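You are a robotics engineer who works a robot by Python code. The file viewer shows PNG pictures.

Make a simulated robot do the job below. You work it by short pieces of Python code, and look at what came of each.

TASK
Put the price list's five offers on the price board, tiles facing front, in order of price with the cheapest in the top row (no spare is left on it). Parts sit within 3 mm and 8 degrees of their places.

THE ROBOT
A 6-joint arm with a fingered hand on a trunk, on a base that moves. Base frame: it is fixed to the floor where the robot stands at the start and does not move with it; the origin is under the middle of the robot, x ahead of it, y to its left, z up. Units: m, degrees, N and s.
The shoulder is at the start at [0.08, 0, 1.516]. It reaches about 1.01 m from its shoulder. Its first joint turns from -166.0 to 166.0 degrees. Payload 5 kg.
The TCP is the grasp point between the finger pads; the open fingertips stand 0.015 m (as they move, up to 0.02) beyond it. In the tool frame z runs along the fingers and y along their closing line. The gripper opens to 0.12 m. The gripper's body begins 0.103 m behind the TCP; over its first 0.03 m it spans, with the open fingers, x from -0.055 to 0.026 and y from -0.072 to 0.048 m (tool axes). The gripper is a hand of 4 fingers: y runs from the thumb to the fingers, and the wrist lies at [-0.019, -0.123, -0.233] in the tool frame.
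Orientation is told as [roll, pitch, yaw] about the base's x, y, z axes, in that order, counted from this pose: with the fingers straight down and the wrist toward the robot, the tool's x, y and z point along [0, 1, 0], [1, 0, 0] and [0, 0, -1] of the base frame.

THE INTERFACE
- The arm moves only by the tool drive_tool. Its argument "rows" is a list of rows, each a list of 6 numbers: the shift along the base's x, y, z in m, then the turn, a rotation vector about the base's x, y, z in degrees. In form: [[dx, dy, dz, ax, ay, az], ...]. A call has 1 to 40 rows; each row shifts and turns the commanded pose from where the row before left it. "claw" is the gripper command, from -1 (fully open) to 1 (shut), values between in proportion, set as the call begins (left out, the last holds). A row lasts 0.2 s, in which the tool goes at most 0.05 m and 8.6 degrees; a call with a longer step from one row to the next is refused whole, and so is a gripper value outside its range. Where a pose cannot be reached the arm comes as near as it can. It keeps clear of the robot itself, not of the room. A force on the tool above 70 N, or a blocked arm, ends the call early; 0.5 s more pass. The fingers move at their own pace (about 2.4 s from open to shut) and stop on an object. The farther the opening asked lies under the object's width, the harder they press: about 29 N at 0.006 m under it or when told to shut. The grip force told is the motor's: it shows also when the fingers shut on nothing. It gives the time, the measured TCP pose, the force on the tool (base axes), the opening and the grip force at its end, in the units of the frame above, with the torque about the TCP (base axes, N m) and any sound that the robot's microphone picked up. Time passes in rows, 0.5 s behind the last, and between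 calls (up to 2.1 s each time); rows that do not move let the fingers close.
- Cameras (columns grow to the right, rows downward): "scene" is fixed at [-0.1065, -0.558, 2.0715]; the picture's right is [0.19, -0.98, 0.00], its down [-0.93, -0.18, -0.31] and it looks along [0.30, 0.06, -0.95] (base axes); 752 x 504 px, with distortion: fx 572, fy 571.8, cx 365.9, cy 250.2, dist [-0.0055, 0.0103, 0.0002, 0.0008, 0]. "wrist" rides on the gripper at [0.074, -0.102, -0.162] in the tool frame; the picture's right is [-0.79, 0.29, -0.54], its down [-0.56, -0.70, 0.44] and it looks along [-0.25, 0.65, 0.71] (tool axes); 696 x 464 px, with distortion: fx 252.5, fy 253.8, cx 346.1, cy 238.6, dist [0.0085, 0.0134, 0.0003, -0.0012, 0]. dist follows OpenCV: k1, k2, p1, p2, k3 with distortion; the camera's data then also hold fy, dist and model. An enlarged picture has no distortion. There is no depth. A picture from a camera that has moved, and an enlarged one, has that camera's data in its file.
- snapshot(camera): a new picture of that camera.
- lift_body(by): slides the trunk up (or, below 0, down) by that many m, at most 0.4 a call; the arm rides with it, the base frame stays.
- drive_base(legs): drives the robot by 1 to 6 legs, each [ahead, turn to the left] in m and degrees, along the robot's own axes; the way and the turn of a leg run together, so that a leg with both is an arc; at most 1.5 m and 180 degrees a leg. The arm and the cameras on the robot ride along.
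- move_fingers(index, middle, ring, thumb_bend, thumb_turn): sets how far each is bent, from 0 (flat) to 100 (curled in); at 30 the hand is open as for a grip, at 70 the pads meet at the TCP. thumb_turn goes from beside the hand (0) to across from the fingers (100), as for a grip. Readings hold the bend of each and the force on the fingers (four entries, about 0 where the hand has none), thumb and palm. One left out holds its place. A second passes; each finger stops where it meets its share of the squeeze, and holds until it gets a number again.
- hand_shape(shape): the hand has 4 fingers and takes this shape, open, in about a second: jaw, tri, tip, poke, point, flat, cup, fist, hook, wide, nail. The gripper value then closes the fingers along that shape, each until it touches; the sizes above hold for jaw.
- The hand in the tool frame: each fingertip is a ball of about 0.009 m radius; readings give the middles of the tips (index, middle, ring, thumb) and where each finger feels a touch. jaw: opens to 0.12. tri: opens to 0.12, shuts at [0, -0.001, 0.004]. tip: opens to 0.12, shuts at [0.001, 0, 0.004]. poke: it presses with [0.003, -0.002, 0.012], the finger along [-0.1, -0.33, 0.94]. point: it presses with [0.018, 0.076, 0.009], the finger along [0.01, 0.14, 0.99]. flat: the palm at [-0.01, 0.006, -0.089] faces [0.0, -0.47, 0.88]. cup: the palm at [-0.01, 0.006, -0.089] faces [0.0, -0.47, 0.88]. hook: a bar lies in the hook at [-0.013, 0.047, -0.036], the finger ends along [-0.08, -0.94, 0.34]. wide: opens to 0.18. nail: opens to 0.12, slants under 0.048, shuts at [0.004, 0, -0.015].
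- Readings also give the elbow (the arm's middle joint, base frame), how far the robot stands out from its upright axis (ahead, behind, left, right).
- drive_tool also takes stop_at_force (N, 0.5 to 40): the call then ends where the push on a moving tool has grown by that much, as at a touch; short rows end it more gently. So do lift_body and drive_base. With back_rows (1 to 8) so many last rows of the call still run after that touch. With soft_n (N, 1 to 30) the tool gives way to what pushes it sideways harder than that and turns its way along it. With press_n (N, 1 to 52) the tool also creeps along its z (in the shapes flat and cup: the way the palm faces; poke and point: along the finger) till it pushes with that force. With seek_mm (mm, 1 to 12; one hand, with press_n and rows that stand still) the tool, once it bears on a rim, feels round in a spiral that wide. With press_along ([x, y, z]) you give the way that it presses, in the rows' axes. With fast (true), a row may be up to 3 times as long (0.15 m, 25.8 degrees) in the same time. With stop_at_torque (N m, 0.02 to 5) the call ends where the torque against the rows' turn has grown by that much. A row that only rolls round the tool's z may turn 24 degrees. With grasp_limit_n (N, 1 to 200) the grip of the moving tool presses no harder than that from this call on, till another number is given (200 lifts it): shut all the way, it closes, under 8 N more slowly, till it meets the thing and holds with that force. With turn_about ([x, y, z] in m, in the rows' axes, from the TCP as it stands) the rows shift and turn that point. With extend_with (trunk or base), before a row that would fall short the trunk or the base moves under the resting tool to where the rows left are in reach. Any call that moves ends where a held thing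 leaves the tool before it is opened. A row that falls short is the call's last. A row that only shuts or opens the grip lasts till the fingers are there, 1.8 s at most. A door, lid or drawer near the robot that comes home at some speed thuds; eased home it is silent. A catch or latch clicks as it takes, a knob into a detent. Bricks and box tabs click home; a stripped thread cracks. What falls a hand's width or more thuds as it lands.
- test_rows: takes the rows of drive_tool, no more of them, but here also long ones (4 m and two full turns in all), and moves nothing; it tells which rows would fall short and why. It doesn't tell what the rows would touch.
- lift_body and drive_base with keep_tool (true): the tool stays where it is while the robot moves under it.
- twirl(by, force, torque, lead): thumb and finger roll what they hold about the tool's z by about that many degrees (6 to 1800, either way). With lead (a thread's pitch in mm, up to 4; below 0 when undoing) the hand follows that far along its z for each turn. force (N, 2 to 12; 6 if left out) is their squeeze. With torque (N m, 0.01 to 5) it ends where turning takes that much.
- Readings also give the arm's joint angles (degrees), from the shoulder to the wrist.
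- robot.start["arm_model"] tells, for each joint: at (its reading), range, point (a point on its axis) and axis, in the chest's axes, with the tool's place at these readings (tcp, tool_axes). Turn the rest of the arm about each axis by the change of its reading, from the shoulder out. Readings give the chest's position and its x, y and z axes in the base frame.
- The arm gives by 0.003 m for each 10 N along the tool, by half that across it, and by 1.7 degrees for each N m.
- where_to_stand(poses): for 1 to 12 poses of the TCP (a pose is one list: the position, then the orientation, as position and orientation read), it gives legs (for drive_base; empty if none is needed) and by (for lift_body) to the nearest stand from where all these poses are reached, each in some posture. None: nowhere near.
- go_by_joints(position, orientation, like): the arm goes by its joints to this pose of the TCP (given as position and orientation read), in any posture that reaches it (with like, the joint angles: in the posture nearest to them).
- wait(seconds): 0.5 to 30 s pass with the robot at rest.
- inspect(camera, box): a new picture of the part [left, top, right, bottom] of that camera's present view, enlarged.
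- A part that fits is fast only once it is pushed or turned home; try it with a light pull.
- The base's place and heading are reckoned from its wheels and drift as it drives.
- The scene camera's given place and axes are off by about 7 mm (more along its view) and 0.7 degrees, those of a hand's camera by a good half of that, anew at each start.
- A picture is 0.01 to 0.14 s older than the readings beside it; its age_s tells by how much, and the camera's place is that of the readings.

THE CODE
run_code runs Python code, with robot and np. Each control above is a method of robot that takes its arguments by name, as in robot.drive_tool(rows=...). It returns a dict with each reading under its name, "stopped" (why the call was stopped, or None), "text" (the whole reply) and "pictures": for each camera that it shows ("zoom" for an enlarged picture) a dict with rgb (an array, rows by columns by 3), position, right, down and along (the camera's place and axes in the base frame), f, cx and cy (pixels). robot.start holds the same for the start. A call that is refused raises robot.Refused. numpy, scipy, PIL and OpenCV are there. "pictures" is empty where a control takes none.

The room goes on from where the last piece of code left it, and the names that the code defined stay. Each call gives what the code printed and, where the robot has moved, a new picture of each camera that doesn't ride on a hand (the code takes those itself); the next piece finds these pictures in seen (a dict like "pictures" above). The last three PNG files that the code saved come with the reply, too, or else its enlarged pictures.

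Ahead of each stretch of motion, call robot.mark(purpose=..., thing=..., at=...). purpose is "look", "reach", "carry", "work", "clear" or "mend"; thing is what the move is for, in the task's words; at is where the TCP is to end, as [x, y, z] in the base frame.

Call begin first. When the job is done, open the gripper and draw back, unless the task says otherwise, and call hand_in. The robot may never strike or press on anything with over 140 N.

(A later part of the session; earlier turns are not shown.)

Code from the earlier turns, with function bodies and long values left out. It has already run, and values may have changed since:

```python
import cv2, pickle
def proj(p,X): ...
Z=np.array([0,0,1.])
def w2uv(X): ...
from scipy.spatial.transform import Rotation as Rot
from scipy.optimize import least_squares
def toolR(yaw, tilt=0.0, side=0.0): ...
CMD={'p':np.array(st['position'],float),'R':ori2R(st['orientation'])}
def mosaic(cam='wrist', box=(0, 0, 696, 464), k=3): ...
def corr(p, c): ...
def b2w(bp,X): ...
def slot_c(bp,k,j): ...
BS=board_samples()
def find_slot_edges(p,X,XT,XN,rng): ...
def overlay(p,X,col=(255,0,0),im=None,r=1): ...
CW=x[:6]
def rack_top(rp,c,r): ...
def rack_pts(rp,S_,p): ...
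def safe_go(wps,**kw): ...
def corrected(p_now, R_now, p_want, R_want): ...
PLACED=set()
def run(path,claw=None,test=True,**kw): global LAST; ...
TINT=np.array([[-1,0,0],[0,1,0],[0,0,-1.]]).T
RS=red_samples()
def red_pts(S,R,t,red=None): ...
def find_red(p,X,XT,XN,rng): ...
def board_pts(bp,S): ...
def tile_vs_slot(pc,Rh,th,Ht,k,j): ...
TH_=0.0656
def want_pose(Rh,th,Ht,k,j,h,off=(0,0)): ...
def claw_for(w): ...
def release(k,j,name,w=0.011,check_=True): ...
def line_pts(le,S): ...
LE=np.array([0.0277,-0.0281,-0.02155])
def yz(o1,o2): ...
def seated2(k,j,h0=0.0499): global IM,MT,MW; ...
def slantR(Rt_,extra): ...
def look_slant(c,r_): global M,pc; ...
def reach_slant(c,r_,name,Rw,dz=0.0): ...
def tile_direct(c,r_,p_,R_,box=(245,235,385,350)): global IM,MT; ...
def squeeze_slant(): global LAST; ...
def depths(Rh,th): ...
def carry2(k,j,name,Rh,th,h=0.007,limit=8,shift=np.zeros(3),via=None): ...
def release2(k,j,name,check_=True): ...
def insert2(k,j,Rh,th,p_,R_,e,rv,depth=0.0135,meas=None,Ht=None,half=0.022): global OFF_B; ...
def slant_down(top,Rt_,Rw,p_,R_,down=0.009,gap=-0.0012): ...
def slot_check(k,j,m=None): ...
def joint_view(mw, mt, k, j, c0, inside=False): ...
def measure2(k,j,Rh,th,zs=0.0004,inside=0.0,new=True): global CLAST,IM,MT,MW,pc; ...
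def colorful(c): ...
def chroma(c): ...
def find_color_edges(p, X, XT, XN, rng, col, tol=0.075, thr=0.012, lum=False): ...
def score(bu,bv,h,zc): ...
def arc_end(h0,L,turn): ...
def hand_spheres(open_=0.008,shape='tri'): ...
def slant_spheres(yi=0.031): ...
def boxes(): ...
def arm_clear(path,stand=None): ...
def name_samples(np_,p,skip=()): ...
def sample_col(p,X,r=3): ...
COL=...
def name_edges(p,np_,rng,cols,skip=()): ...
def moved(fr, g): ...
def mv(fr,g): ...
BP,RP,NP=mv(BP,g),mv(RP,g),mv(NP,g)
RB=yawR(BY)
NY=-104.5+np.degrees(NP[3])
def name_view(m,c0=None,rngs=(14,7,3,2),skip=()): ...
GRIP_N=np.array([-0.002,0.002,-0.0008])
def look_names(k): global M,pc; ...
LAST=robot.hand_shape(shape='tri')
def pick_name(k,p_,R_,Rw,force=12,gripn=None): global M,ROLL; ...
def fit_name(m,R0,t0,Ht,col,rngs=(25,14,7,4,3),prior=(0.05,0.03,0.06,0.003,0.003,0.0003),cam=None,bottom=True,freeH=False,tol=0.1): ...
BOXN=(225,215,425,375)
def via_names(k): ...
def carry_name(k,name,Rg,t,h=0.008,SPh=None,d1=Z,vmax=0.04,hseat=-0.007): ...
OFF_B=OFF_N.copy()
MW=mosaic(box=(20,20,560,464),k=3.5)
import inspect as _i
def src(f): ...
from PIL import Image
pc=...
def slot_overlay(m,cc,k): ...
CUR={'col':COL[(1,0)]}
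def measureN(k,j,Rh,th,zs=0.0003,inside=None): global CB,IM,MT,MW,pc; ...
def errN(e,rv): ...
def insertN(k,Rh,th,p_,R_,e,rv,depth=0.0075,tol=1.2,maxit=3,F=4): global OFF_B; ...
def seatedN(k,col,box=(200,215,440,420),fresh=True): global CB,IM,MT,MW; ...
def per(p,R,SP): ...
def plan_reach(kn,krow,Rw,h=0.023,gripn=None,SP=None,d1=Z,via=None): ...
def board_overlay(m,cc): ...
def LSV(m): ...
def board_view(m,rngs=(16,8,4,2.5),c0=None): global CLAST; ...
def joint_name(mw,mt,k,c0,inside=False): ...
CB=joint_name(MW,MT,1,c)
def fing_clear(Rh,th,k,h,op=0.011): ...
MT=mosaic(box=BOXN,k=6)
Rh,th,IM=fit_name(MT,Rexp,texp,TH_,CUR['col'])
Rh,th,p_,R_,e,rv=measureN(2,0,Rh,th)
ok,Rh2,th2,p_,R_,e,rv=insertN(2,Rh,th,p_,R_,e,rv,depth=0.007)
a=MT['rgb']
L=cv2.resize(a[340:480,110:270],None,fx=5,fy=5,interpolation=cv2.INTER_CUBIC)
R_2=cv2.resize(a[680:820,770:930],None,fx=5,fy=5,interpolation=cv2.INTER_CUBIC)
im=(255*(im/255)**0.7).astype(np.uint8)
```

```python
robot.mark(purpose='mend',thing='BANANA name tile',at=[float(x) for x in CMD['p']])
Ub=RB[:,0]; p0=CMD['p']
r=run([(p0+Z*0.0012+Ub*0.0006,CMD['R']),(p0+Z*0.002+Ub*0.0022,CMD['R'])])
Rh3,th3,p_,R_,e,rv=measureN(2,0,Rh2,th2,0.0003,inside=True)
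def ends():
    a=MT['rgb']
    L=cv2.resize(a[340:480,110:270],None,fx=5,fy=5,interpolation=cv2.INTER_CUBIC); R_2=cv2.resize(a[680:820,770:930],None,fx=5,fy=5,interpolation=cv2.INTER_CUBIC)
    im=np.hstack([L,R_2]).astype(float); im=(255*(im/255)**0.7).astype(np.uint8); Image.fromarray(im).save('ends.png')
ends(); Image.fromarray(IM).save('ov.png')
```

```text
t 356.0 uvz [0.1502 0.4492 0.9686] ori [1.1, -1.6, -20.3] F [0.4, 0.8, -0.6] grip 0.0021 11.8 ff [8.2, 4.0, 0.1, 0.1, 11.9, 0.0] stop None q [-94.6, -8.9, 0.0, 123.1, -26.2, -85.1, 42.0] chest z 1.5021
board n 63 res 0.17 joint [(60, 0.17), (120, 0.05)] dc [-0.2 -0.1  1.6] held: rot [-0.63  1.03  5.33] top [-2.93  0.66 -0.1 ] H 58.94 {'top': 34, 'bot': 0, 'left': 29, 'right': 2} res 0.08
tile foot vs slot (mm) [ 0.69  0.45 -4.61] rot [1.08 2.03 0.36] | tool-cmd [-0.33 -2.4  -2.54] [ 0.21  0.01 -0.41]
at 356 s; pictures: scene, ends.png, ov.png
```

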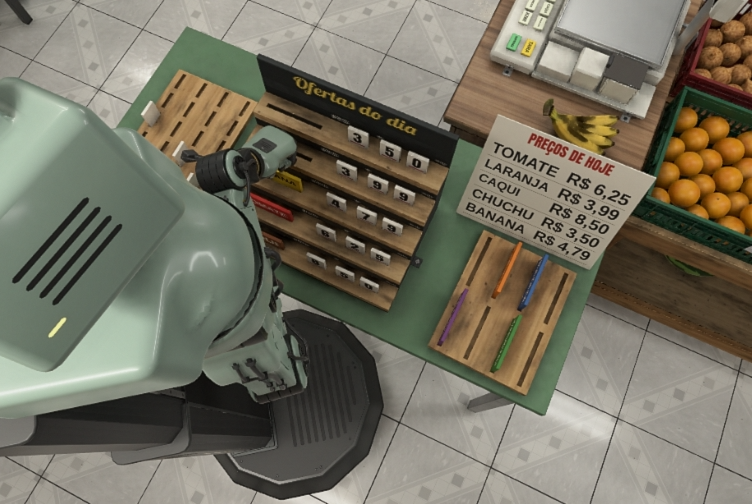

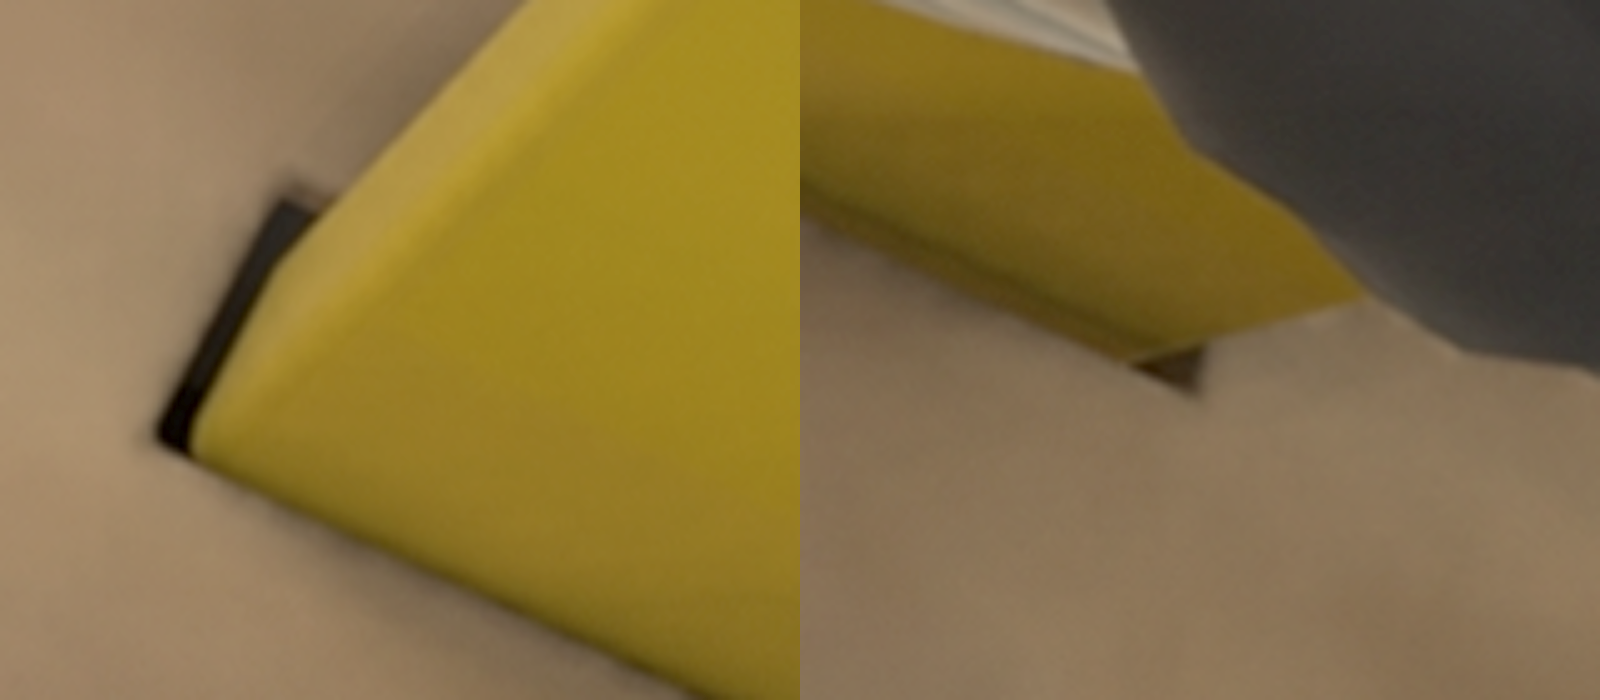

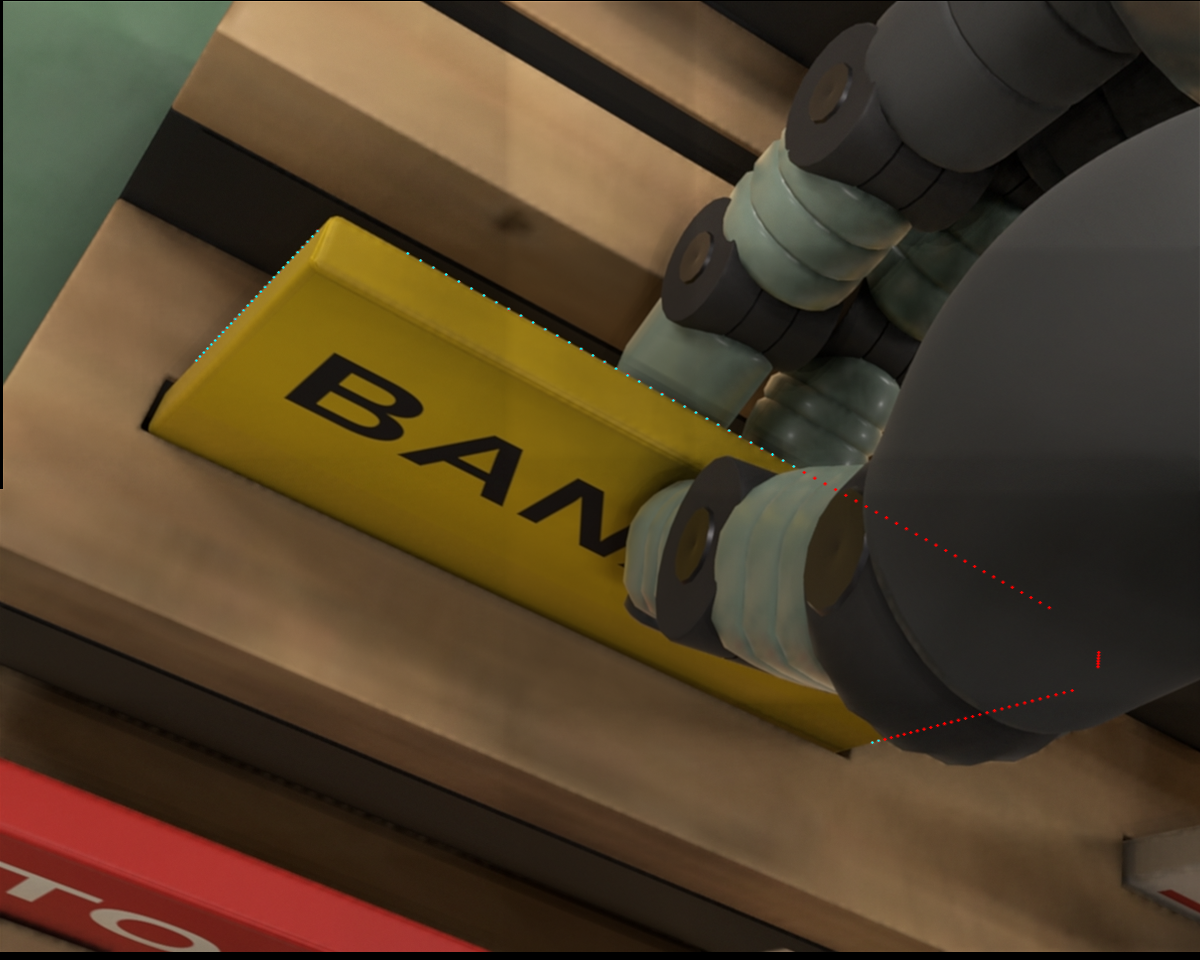

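```python
robot.mark(purpose='carry',thing='BANANA name tile',at=[float(x) for x in want_pose(Rh3,th3,TH_,2,0,-0.007)[0]])
print([(h,fing_clear(Rh3,th3,2,-h/1000)) for h in (5,6,7,8)])
tgt=corrected(p_,R_,*want_pose(Rh3,th3,TH_,2,0,-0.0068,off=(0.0007,0.0003)))
print(w2uv(tgt[0]-CMD['p'])*1000)
mid=((CMD['p']+tgt[0])/2,Rot.from_rotvec(Rot.from_matrix(tgt[1]@CMD['R'].T).as_rotvec()/2).as_matrix()@CMD['R'])
r=run([mid,tgt],stop_at_force=3)
Rh4,th4,p_,R_,e,rv=measureN(2,0,Rh3,th3,0.0003,inside=True)
ends(); Image.fromarray(IM).save('ov.png')
```

```text
[(5, np.float64(1.1)), (6, np.float64(0.4)), (7, np.float64(-0.3)), (8, np.float64(-1.0))]
[-2.2962  1.1376 -2.2309]
t 356.9 uvz [0.1494 0.4513 0.9674] ori [-1.3, -0.7, -20.3] F [0.1, 0.6, -0.1] grip 0.002 11.5 ff [8.2, 3.7, 0.0, 0.1, 11.9, 0.0] stop None q [-95.4, -7.2, 0.0, 121.5, -27.4, -87.5, 41.2] chest z 1.5022
board n 87 res 0.16 joint [(78, 0.12), (127, 0.05)] dc [0.7 0.5 0.8] held: rot [-0.93  1.61  5.37] top [-2.98  0.69 -0.11] H 56.61 {'top': 34, 'bot': 0, 'left': 29, 'right': 2} res 0.08
tile foot vs slot (mm) [ 0.94  0.49 -6.98] rot [-0.29  0.4   0.31] | tool-cmd [ 0.32 -1.93 -2.74] [ 0.01  0.07 -0.15]
at 357 s; pictures: scene, ends.png, ov.png
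```

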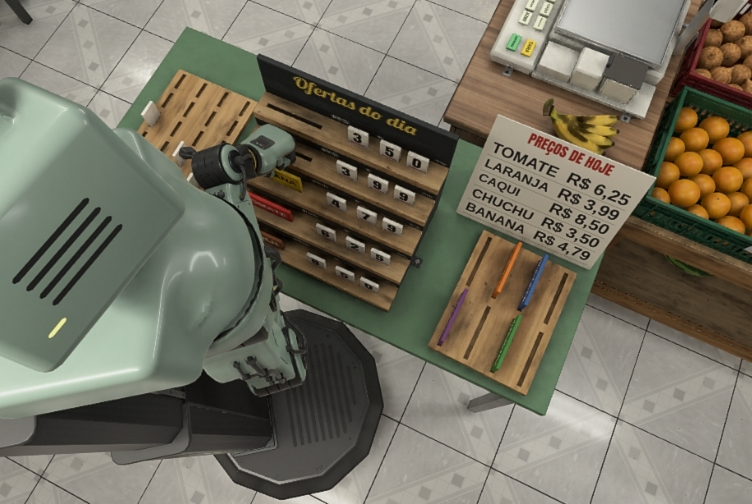

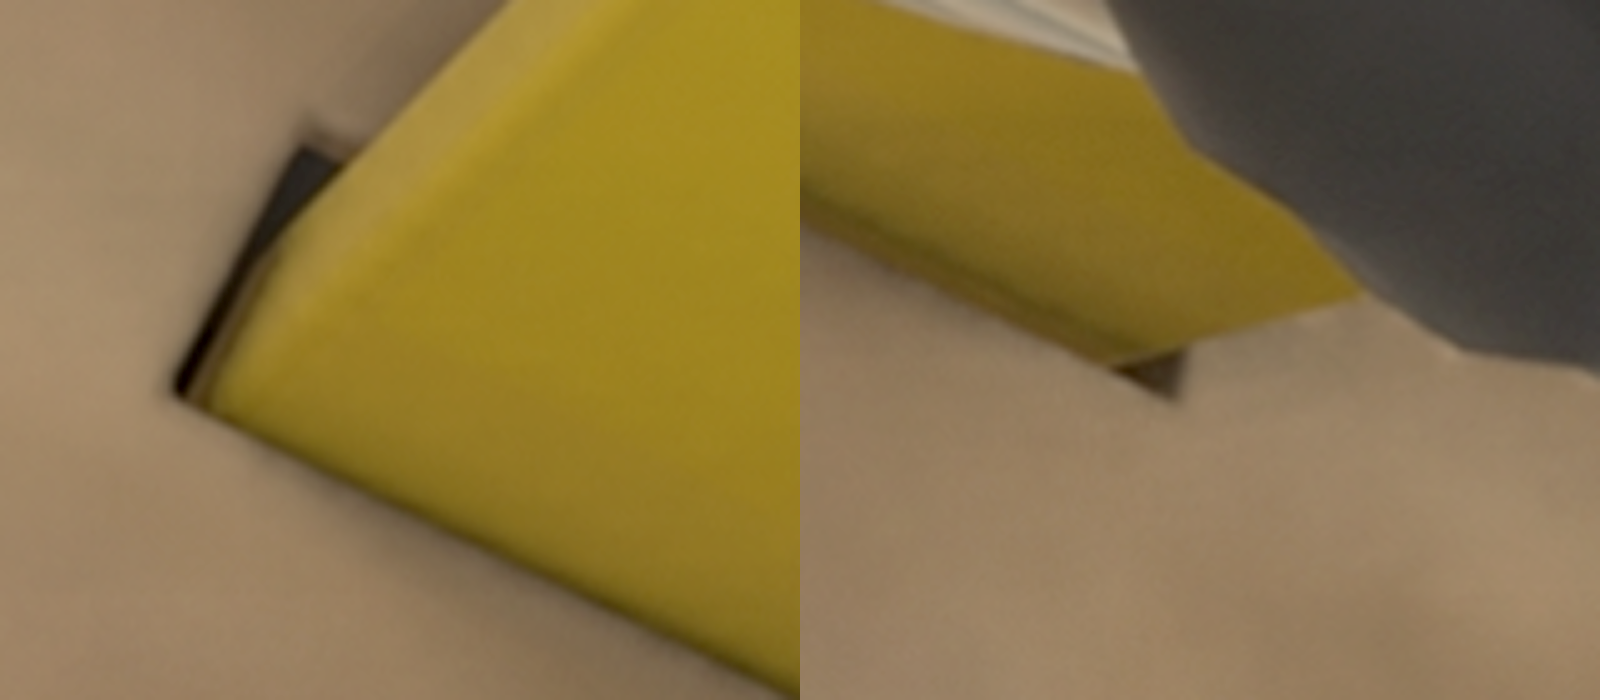

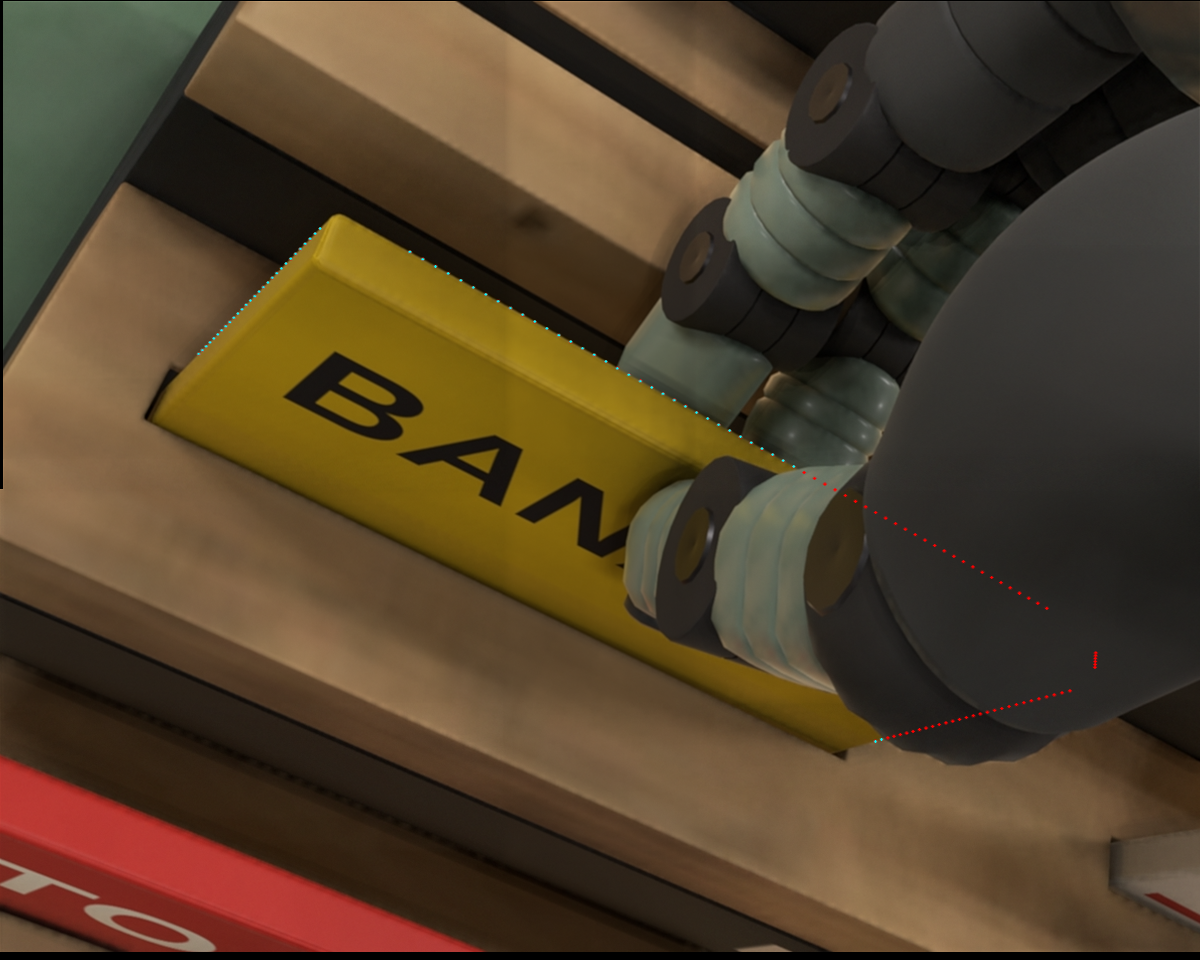

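```python
release(2,0,'BANANA name tile',check_=False)
d,rv=seatedN(2,COL[(3,1)]); Image.fromarray(IM).save('ov.png')
Rw=toolR(NY-0.5,1.5,0); kn=(1,1)
path=plan_reach(kn,2,Rw)
```

```text
t 359.0 uvz [0.1486 0.4486 0.986 ] ori [-1.3, -0.7, -20.3] F [0.5, -0.3, 0.2] grip 0.0099 0.1 ff [0.1, 0.0, 0.0, 0.0, 0.0, 0.0] stop None q [-95.7, -6.3, 0.0, 124.2, -27.4, -90.8, 39.7] chest z 1.5021
board n 57 res 0.17 joint [(58, 0.16), (138, 0.04)] dc [0.2 0.4 1.4] held: rot [-143.02  108.94   -0.02] top [ 396.48 -259.18  954.47] H 47.00 {'top': 31, 'bot': 0, 'left': 29, 'right': 12} res 0.03
seated name: top vs slot (mm) [ 0.78  0.39 49.34] rot [ 0.18 -0.12  0.09]
plan: len 0.61 worst short 0.0001 J2min -13 J6max 100.5 J1 -96..-26 Dmax 0.602 zmax 1.024
bad 0.0001 rows 19 arm 0.086
0 [0.151 0.448 0.99 ] fingers 18 body 68 cam 202
1 [0.163 0.447 0.997] fingers 23 body 74 cam 206
2 [0.186 0.444 1.004] fingers 30 body 81 cam 210
3 [0.218 0.441 1.011] fingers 33 body 78 cam 214
4 [0.258 0.438 1.017] fingers 21 body 78 cam 207
5 [0.301 0.437 1.022] fingers 22 body 80 cam 195
6 [0.344 0.436 1.024] fingers 24 body 81 cam 179
7 [0.387 0.436 1.022] fingers 24 body 81 cam 164
8 [0.43  0.437 1.015] fingers 20 body 77 cam 147
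9 [0.472 0.44  1.005] fingers 31 body 73 cam 126
10 [0.512 0.446 0.989] fingers 33 body 77 cam 102
11 [0.55  0.455 0.97 ] fingers 33 body 83 cam 77
12 [0.587 0.465 0.951] fingers 52 body 87 cam 52
13 [0.624 0.475 0.932] fingers 77 body 88 cam 30
14 [0.656 0.484 0.915] fingers 52 body 79 cam 26
15 [0.679 0.49  0.9  ] fingers 36 body 71 cam 44
16 [0.694 0.494 0.887] fingers 25 body 68 cam 60
17 [0.7   0.495 0.877] fingers 17 body 66 cam 68
18 [0.701 0.495 0.871] fingers 13 body 65 cam 71
every row is in reach
at 359 s; pictures: scene, ov.png
```

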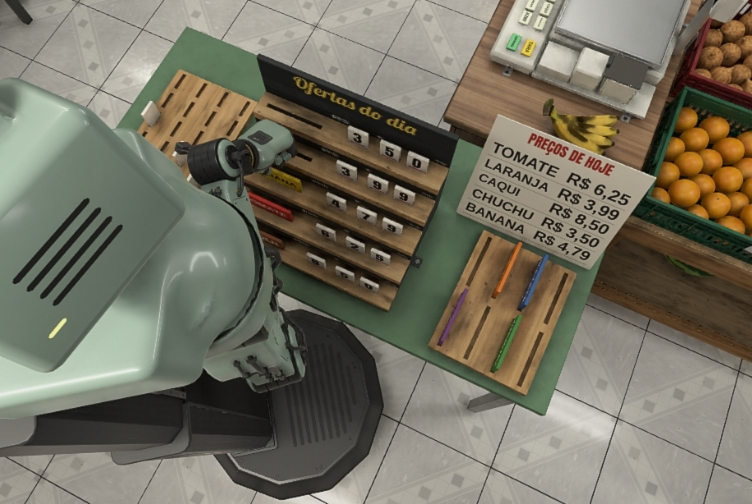

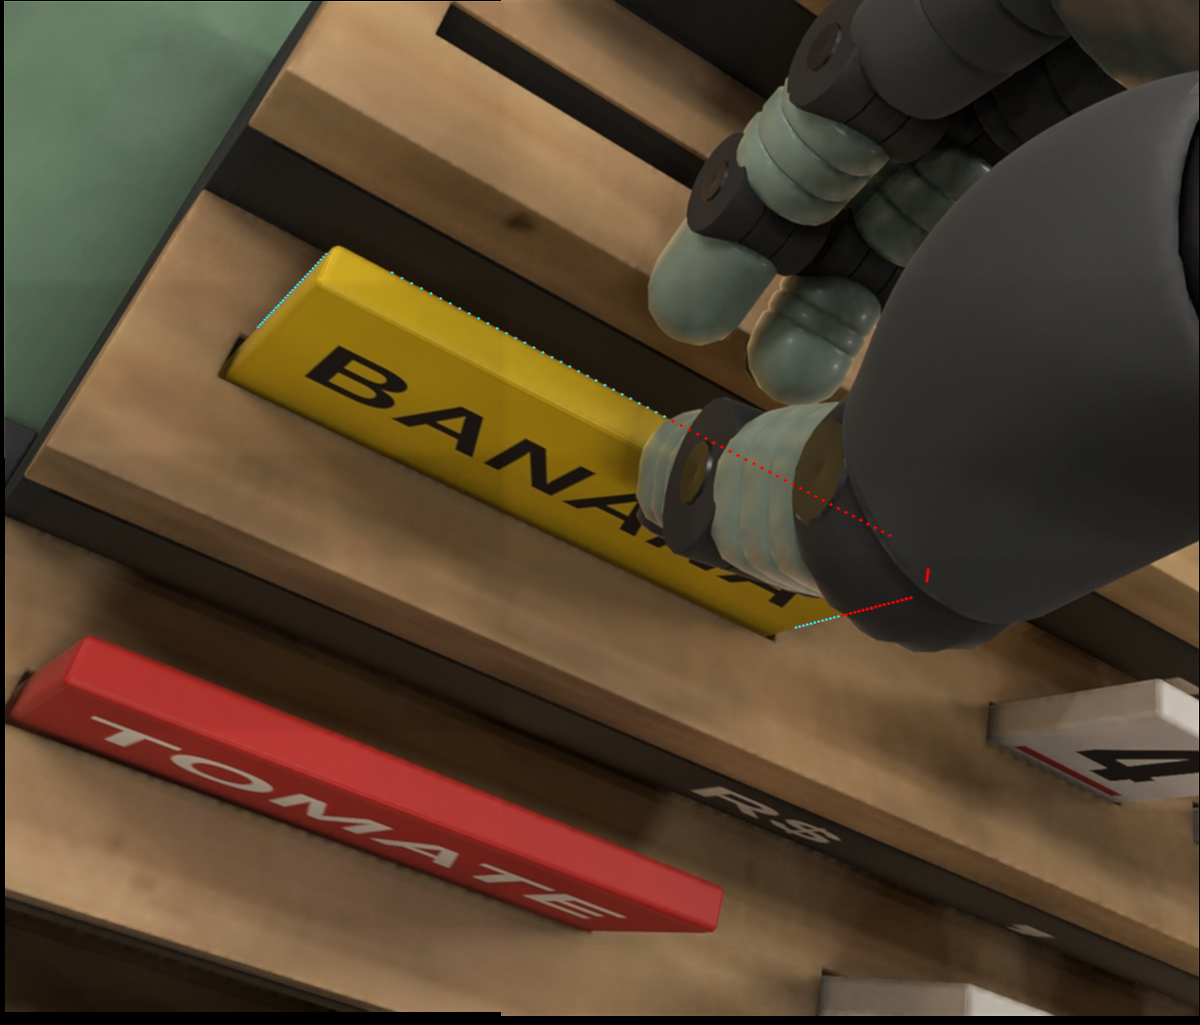

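```python
robot.mark(purpose='reach',thing='LARANJA name tile',at=[float(x) for x in rack_top(NP,*kn)-Rw@GRIP_N])
r=run(path,claw=claw_for(0.028))
p_,R_,n,e=look_names(kn)
S_,mm,nn=name_edges(pc,NP,3,COL,()); im=overlay(pc,rack_pts(NP,S_,pc)[0])
Image.fromarray(im).resize((1250,1010)).save('mw.png')
```

```text
t 363.3 uvz [0.7016 0.4936 0.8719] ori [0.0, -1.4, -108.0] F [0.4, 0.0, -0.7] grip 0.026 0.1 ff [0.0, 0.1, 0.0, 0.0, 0.0, 0.0] stop None q [-25.8, 9.8, 0.0, 85.6, -35.1, -79.3, 66.7] chest z 1.5022
names n 58 res 0.18 dc [-0.3  1.4 -2.1] tile top in tool [-0.43  1.67 22.13] tool-cmd [-1.49  0.14 -0.86] [ 0.05  0.08 -0.3 ]
at 363 s; pictures: scene, mw.png
```

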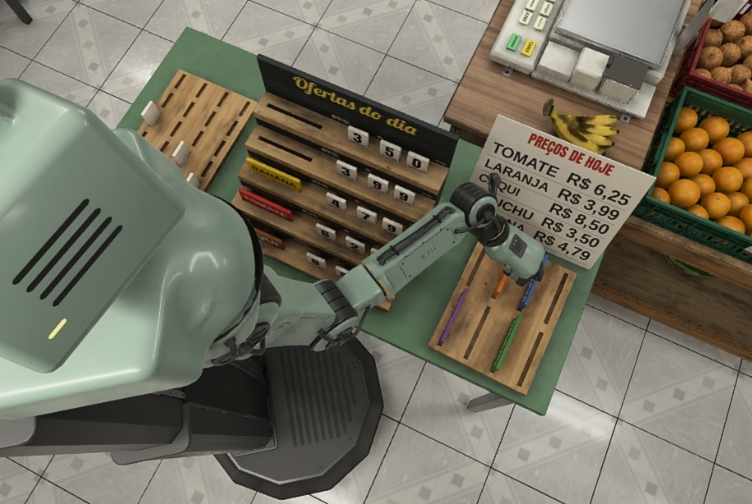

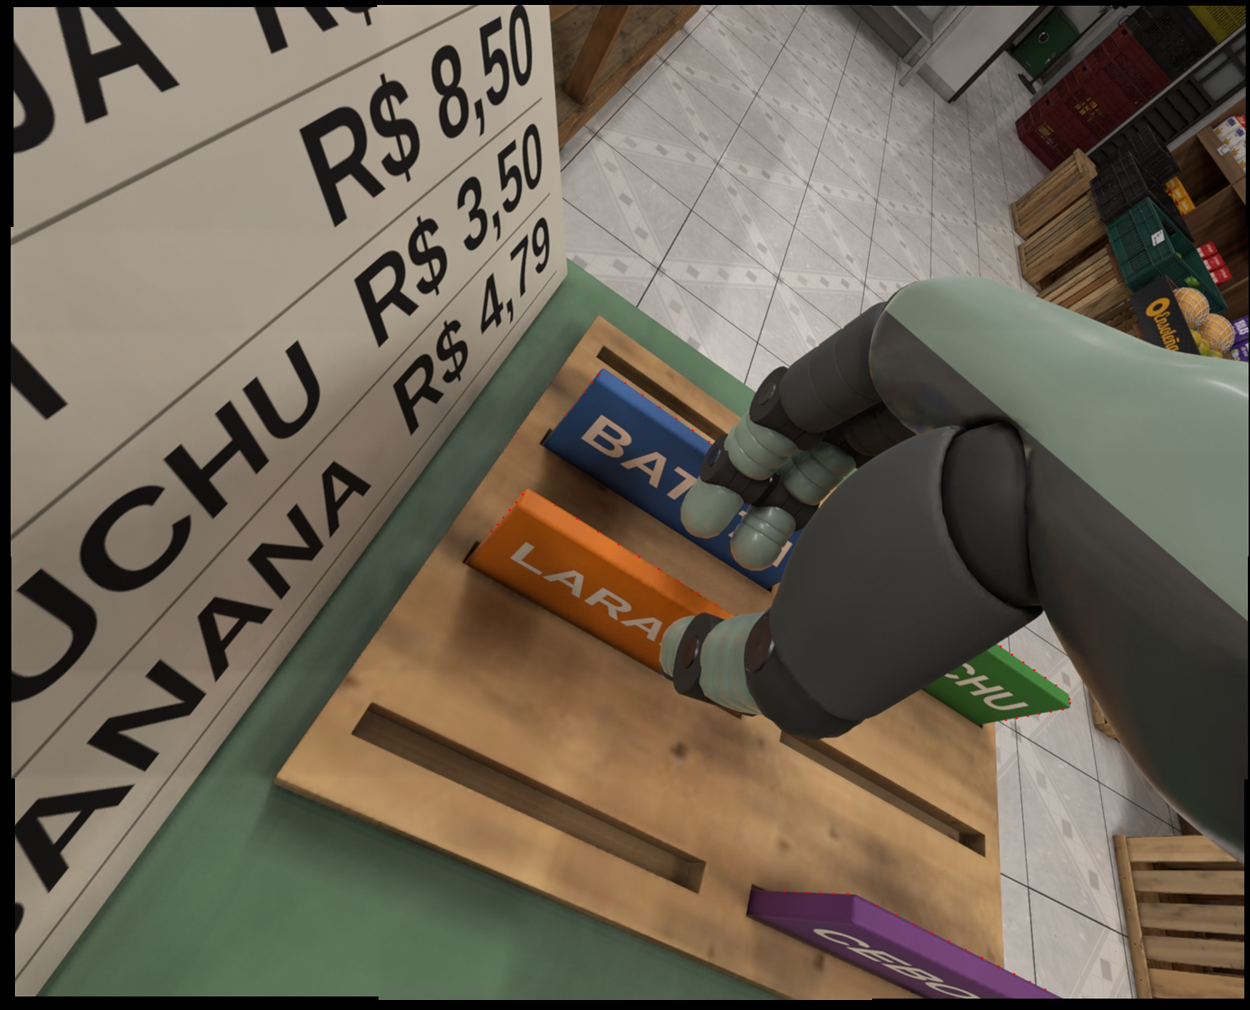

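```python
Rg,t=pick_name(kn,p_,R_,Rw)
CUR['col']=COL[kn]
a=np.degrees(Rot.from_matrix(TINT.T@Rg).as_rotvec())
assert abs(t[1]-0.002)<0.003 and LAST['finger forces'][4]>8
tp=np.array(LAST['fingertips']); ff=LAST['finger forces']
yaw_e=float(np.clip(a[2]+(ff[0]-ff[1])*1.1,-3,4))
Rexp=TINT@Rot.from_rotvec(np.radians([a[0]*0.8,a[1],yaw_e])).as_matrix(); texp=np.array([t[0],0.002,t[2]+0.0006])
r=carry_name(3,'LARANJA name tile',Rexp,texp,h=0.008)
print(r['finger forces'],r['fingertips'])
MT=mosaic(box=BOXN,k=6)
Rh,th,IM=fit_name(MT,Rexp,texp,TH_,CUR['col'])
Rh,th,p_,R_,e,rv=measureN(3,0,Rh,th)
Image.fromarray(IM).save('ov.png'); Image.fromarray(slot_overlay(MT,CB,3)).save('ov3.png'); Image.fromarray(board_overlay(MW,CB)).resize((1260,1036)).save('ov2.png')
```

```text
t 364.4 uvz [0.7004 0.4962 0.848 ] ori [-0.2, -1.5, -107.5] F [0.6, -0.5, 0.3] grip 0.026 0.1 ff [0.0, 0.0, 0.1, 0.1, 0.0, 0.0] stop None q [-25.9, 9.9, 0.0, 81.7, -35.5, -75.9, 68.5] chest z 1.5021
t 366.3 uvz [0.7006 0.4964 0.8482] ori [-0.1, -1.7, -107.6] F [-0.7, -0.5, 1.5] grip 0.0023 12.0 ff [7.1, 4.8, 0.0, 0.0, 11.5, 0.0] stop None q [-25.8, 9.9, 0.0, 81.7, -35.5, -75.9, 68.5] chest z 1.5022
  bend [69.0, 70.0, 99.0, 69.0, 100.0] tips [[0.0123, 0.0091, 0.0045], [-0.0126, 0.0102, 0.0037], [-0.033, -0.0081, -0.0728], [0.0003, -0.0121, 0.0028]]
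at grip: n 36 res 0.19 top in tool [-1.43  2.08 -0.21] rot [-1.6   0.13  0.23]
plan: len 0.66 worst short 0.0000 J2min -13 J6max 100.9 J1 -89..-26 Dmax 0.609 zmax 1.056
arm clearance 0.077
t 371.4 uvz [0.1497 0.5042 1.0304] ori [-0.2, -1.5, -18.3] F [-0.2, 0.0, 0.0] grip 0.0018 12.2 ff [6.3, 5.5, 0.0, 0.1, 11.8, 0.1] stop None q [-88.7, 1.2, 0.0, 124.2, -22.8, -93.2, 30.2] chest z 1.5021
[6.3, 5.5, 0.0, 0.1, 11.8, 0.1] [[0.0123, 0.0091, 0.0045], [-0.0126, 0.0102, 0.0037], [-0.0332, -0.0051, -0.078], [-0.0009, -0.0123, 0.0039]]
held: rot [-2.12 -0.75  2.89] top [-1.48  1.78  0.35] H 65.60 {'top': 17, 'bot': 54, 'left': 36, 'right': 10} res 0.08
board n 64 res 0.11 joint [(57, 0.1), (162, 0.1), (17, 0.99)] dc [0.3 0.7 1.9] held: rot [-2.12 -0.74  2.89] top [-1.48  1.79  0.37] H 65.60 {'top': 17, 'bot': 53, 'left': 36, 'right': 10} res 0.09
tile foot vs slot (mm) [ 1.7  -1.38  8.04] rot [-0.79 -0.83  0.03] | tool-cmd [ 0.17 -2.16 -2.76] [ 0.   -0.08 -0.09]
at 371 s; pictures: scene, ov.png, ov3.png, ov2.png
```

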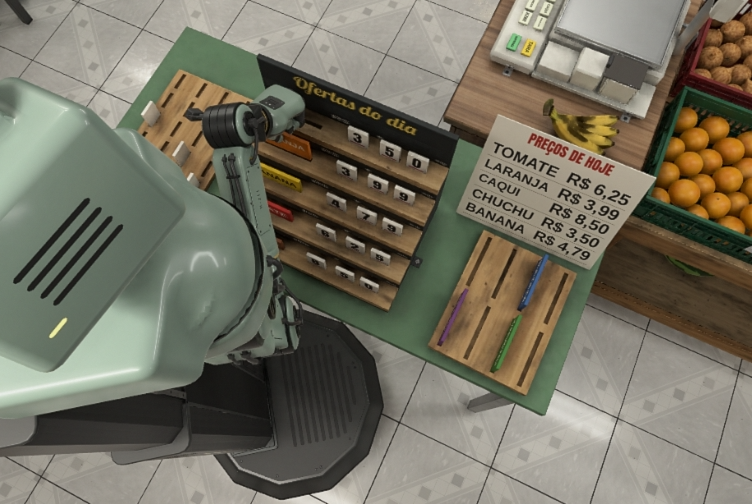

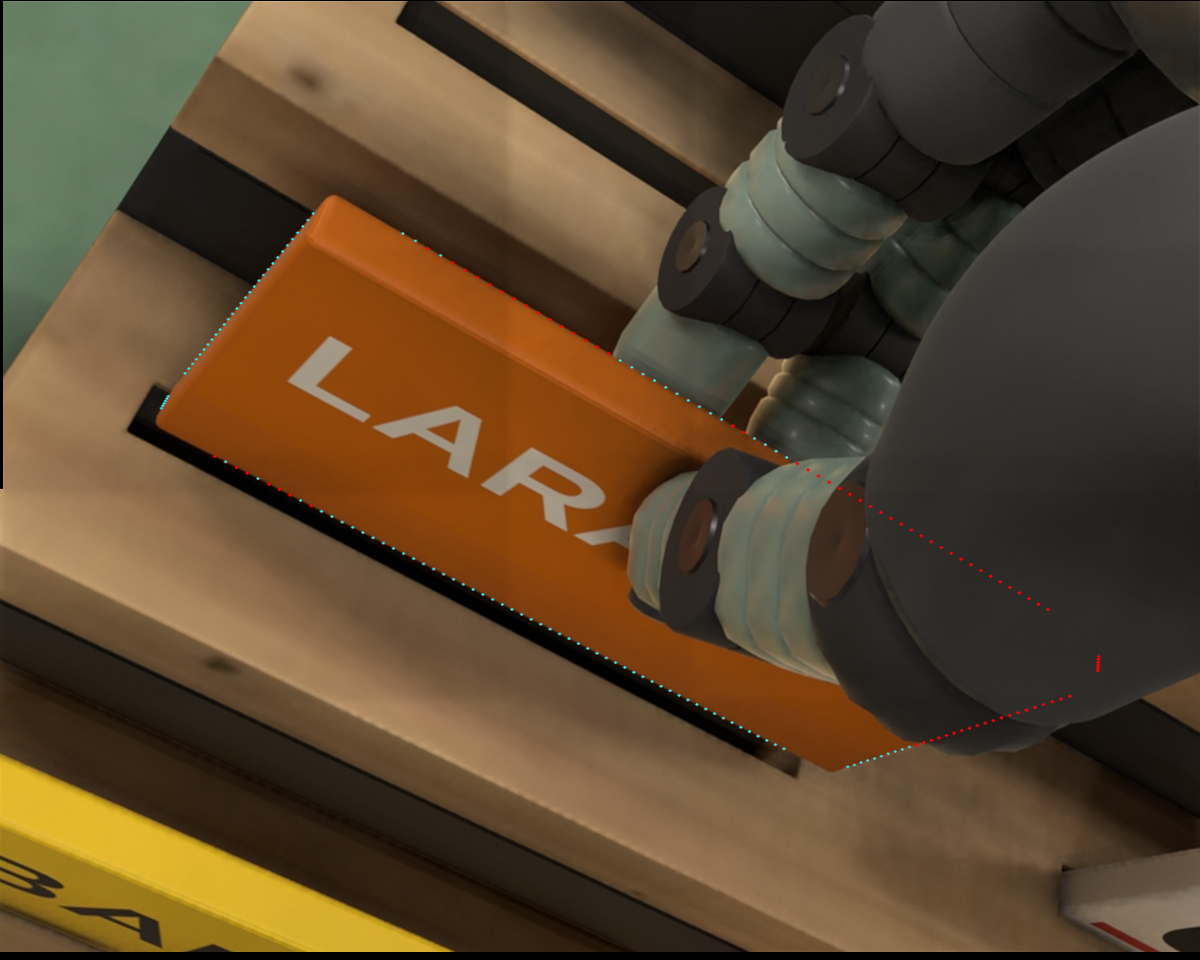

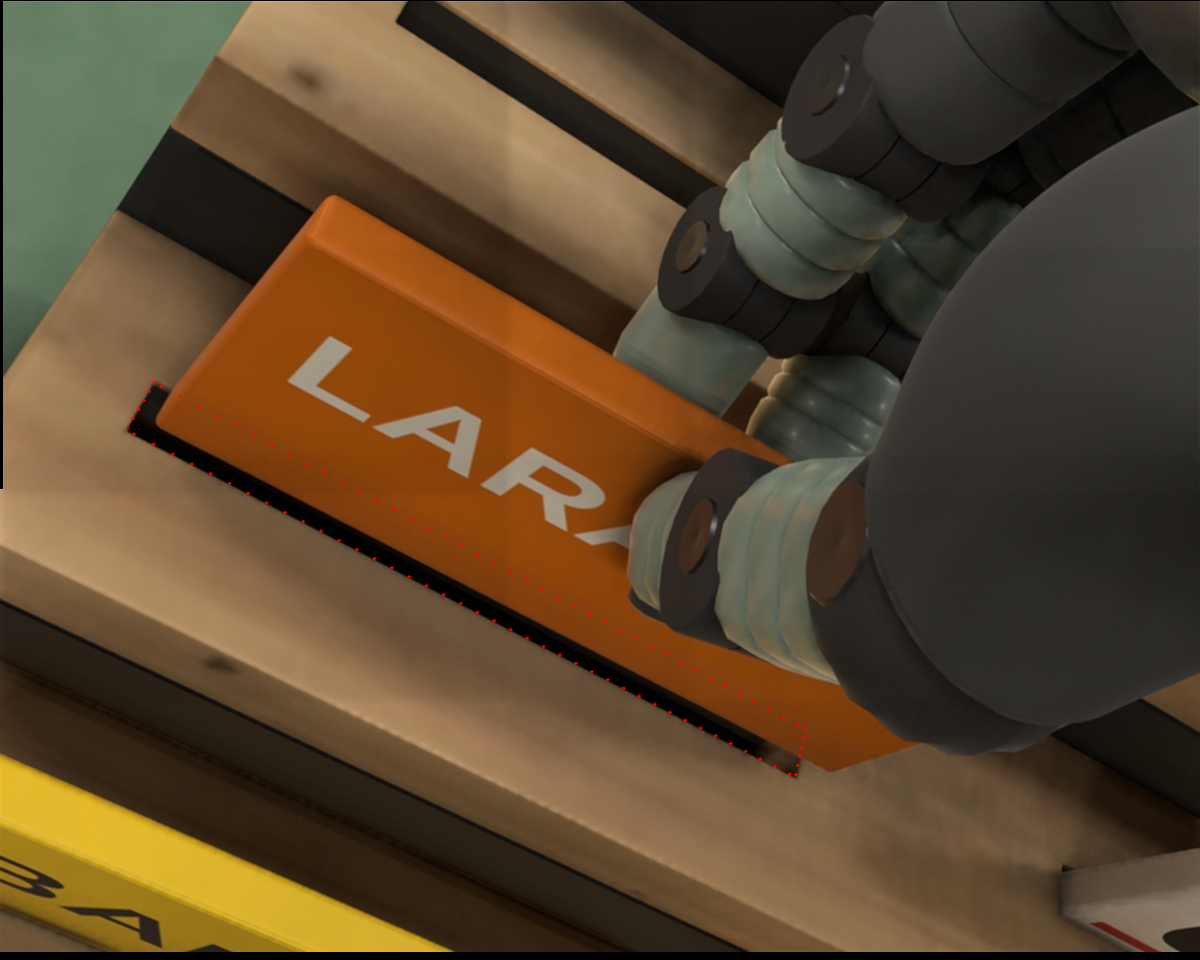

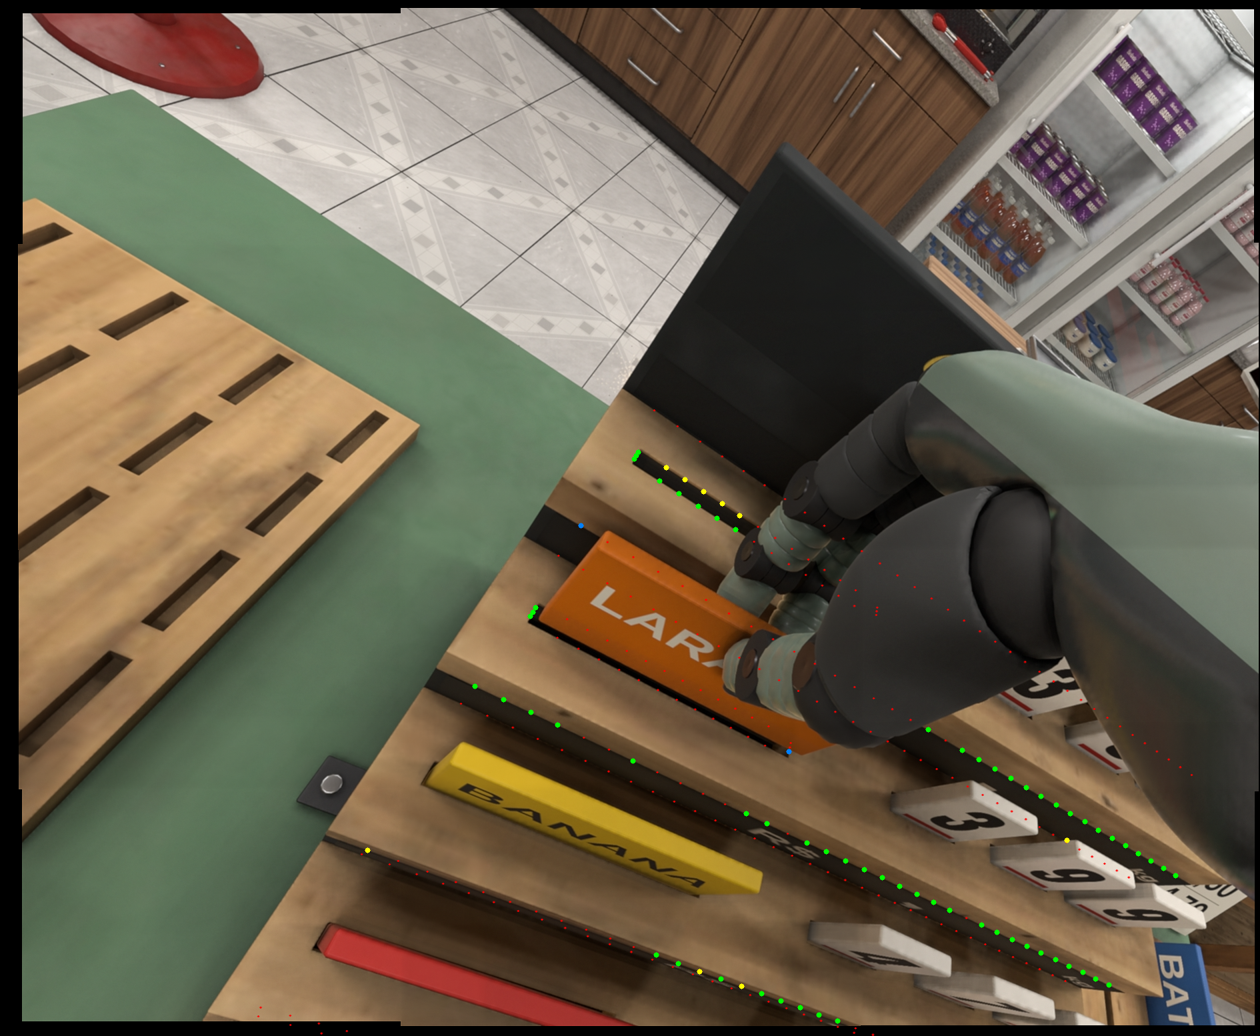

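```python
s=_i.getsource(find_slot_edges).replace('def find_slot_edges','def find_slot_edges0').replace('&(ins.mean(-1)>2)','').replace('ins[...,1]-3','ins[...,1]-5'); exec(s)
def joint_name(mw,mt,k,c0,inside=False):
    keep=np.array([(int(a),int(b)) not in PLACED and (int(a),int(b))!=(k,0) for a,b in BS[:,:2]])
    b=line_pts(LE,LSV(mw)); A=tuple(np.vstack([x,y]) for x,y in zip(board_pts(BP,BS[keep]),b)) if keep.any() else b
    S_=np.array([(k,0,t,-1,0,-1) for t in np.linspace(-.98,.98,40)]+[(k,0,s,t,s,0) for s in(-1,1) for t in np.linspace(-.8,.4,10)]); Bp=board_pts(BP,S_)
    Rp=[red_pts(RS,RB,b2w(BP,slot_c(BP,kk,jj)+[0,0,0.0496])) for kk,jj in PLACED if jj>0]; Rp=tuple(np.vstack([x[i] for x in Rp]) for i in range(3))
    c=np.array(c0)
    for rng in(8,4,2.5):
        D=[(mw,A[0],*find_slot_edges(corr(mw,c),*A,rng),1.0),(mw,Rp[0],*find_red(corr(mw,c),*Rp,rng+3),0.1)]
        if not inside: D.append((mt,Bp[0],*find_slot_edges0(corr(mt,c),*Bp,rng*1.5),0.7))
        def f(x,raw=False):
            e=[((proj(corr(m,x),X[g])-mm[g])*n[g]).sum(1)*w for m,X,g,mm,n,w in D]
            if raw: return e
            e=np.concatenate(e); sc=max(0.5,rng/5)
            return np.r_[np.sign(e)*np.sqrt(np.log1p((e/sc)**2))*sc,(x[:3]-c0[:3])/0.002,(x[3:]-c0[3:])/0.001]
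        c=least_squares(f,c,x_scale=0.001).x
    print('joint',[(len(e),round(float(np.median(np.abs(e))),2)) for e in f(c,True) if len(e)],'dc',((c-CW)[3:]*1000).round(1),end=' ')
    return c
OFFS=(0.0007,0.0002)
def errN(e,rv): return max(abs(e[0]-OFFS[0])*1000, abs(e[1]-OFFS[1])*1000+abs(rv[2])*1.13)
def insertN(k,Rh,th,p_,R_,e,rv,depth=0.0075,tol=1.0,maxit=3,F=3):
    global OFF_B
    for it in range(maxit):
        if errN(e,rv)<tol+0.15*it and abs(rv[1])<1.2 and e[2]<0.0075: break
        safe_go([corrected(p_,R_,*want_pose(Rh,th,TH_,k,0,0.0022,OFFS))],step=0.008,nmin=2)
        Rh,th,p_,R_,e,rv=measureN(k,0,Rh,th)
    OFF_B=p_-CMD['p']
    t1=corrected(p_,R_,*want_pose(Rh,th,TH_,k,0,0.0012,OFFS))
    path=([((CMD['p']+t1[0])/2*np.array([0,0,1])+t1[0]*np.array([1,1,0]),t1[1])] if e[2]>0.0035 else [])+[t1]+[(t1[0]-Z*d_,t1[1]) for d_ in(0.002,0.0052,depth+0.0012)]
    r=run(path,stop_at_force=F)
    Rh2,th2,p_,R_,e,rv=measureN(k,0,Rh,th,0.0005,inside=True)
    ok=(not r['stopped']) and e[2]<-0.004 and abs(rv[1])<1.5
    return ok,Rh2,th2,p_,R_,e,rv
CB=joint_name(MW,MT,3,CB); p_,R_,e,rv=tile_vs_slot(corr(MW,CB),Rh,th,TH_,3,0)
print([(h,fing_clear(Rh,th,3,-h/1000)) for h in (5,6,7,8)])
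assert abs(e[0]-0.0017)<0.001 and abs(e[1]+0.0014)<0.001
ok,Rh2,th2,p_,R_,e,rv=insertN(3,Rh,th,p_,R_,e,rv,depth=0.0073)
print(ok); Image.fromarray(IM).save('ov.png'); ends()
```

```text
joint [(57, 0.28), (165, 0.09), (54, 0.15)] dc [0.3 0.5 2.2] tile foot vs slot (mm) [ 1.69 -1.16  7.89] rot [-0.82 -0.82 -0.  ] | tool-cmd [ 0.17 -1.91 -2.91] [ 0.01 -0.05 -0.12]
[(5, np.float64(2.6)), (6, np.float64(2.0)), (7, np.float64(1.3)), (8, np.float64(0.6))]
t 372.3 uvz [0.1489 0.5046 1.0265] ori [0.7, -2.0, -18.4] F [-0.7, 0.6, -0.7] grip 0.0018 12.1 ff [6.3, 5.5, 0.0, 0.1, 11.8, 0.0] stop None q [-88.5, 0.3, 0.0, 124.0, -22.4, -91.3, 31.1] chest z 1.5022
board n 50 res 0.09 joint [(46, 0.23), (154, 0.1), (33, 0.1)] dc [0.5 0.5 1.7] held: rot [-2.38 -0.75  3.1 ] top [-1.45  1.75  0.27] H 65.60 {'top': 14, 'bot': 1, 'left': 36, 'right': 10} res 0.10
tile foot vs slot (mm) [-0.05 -0.57  3.19] rot [-0.39  0.02  0.12] | tool-cmd [-0.52 -2.18 -2.01] [ 0.08  0.07 -0.21]
t 373.5 uvz [0.1495 0.5035 1.0146] ori [0.9, -2.5, -18.4] F [-0.2, -0.8, -0.3] grip 0.0018 12.1 ff [6.4, 5.4, 0.0, 0.0, 11.7, 0.1] stop None q [-88.6, -0.8, 0.0, 123.0, -22.5, -89.0, 32.0] chest z 1.5022
board n 52 res 0.16 joint [(43, 0.09), (135, 0.12)] dc [0.5 2.3 1.3] held: rot [-1.69 -0.83  2.83] top [-1.5   1.76  0.34] H 55.75 {'top': 28, 'bot': 0, 'left': 28, 'right': 5} res 0.08
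tile foot vs slot (mm) [ 0.37 -0.25 -7.92] rot [ 0.73  0.12 -0.11] | tool-cmd [-0.79 -3.48 -2.56] [ 0.27 -0.03 -0.04]
True
at 374 s; pictures: scene, ov.png, ends.png
```

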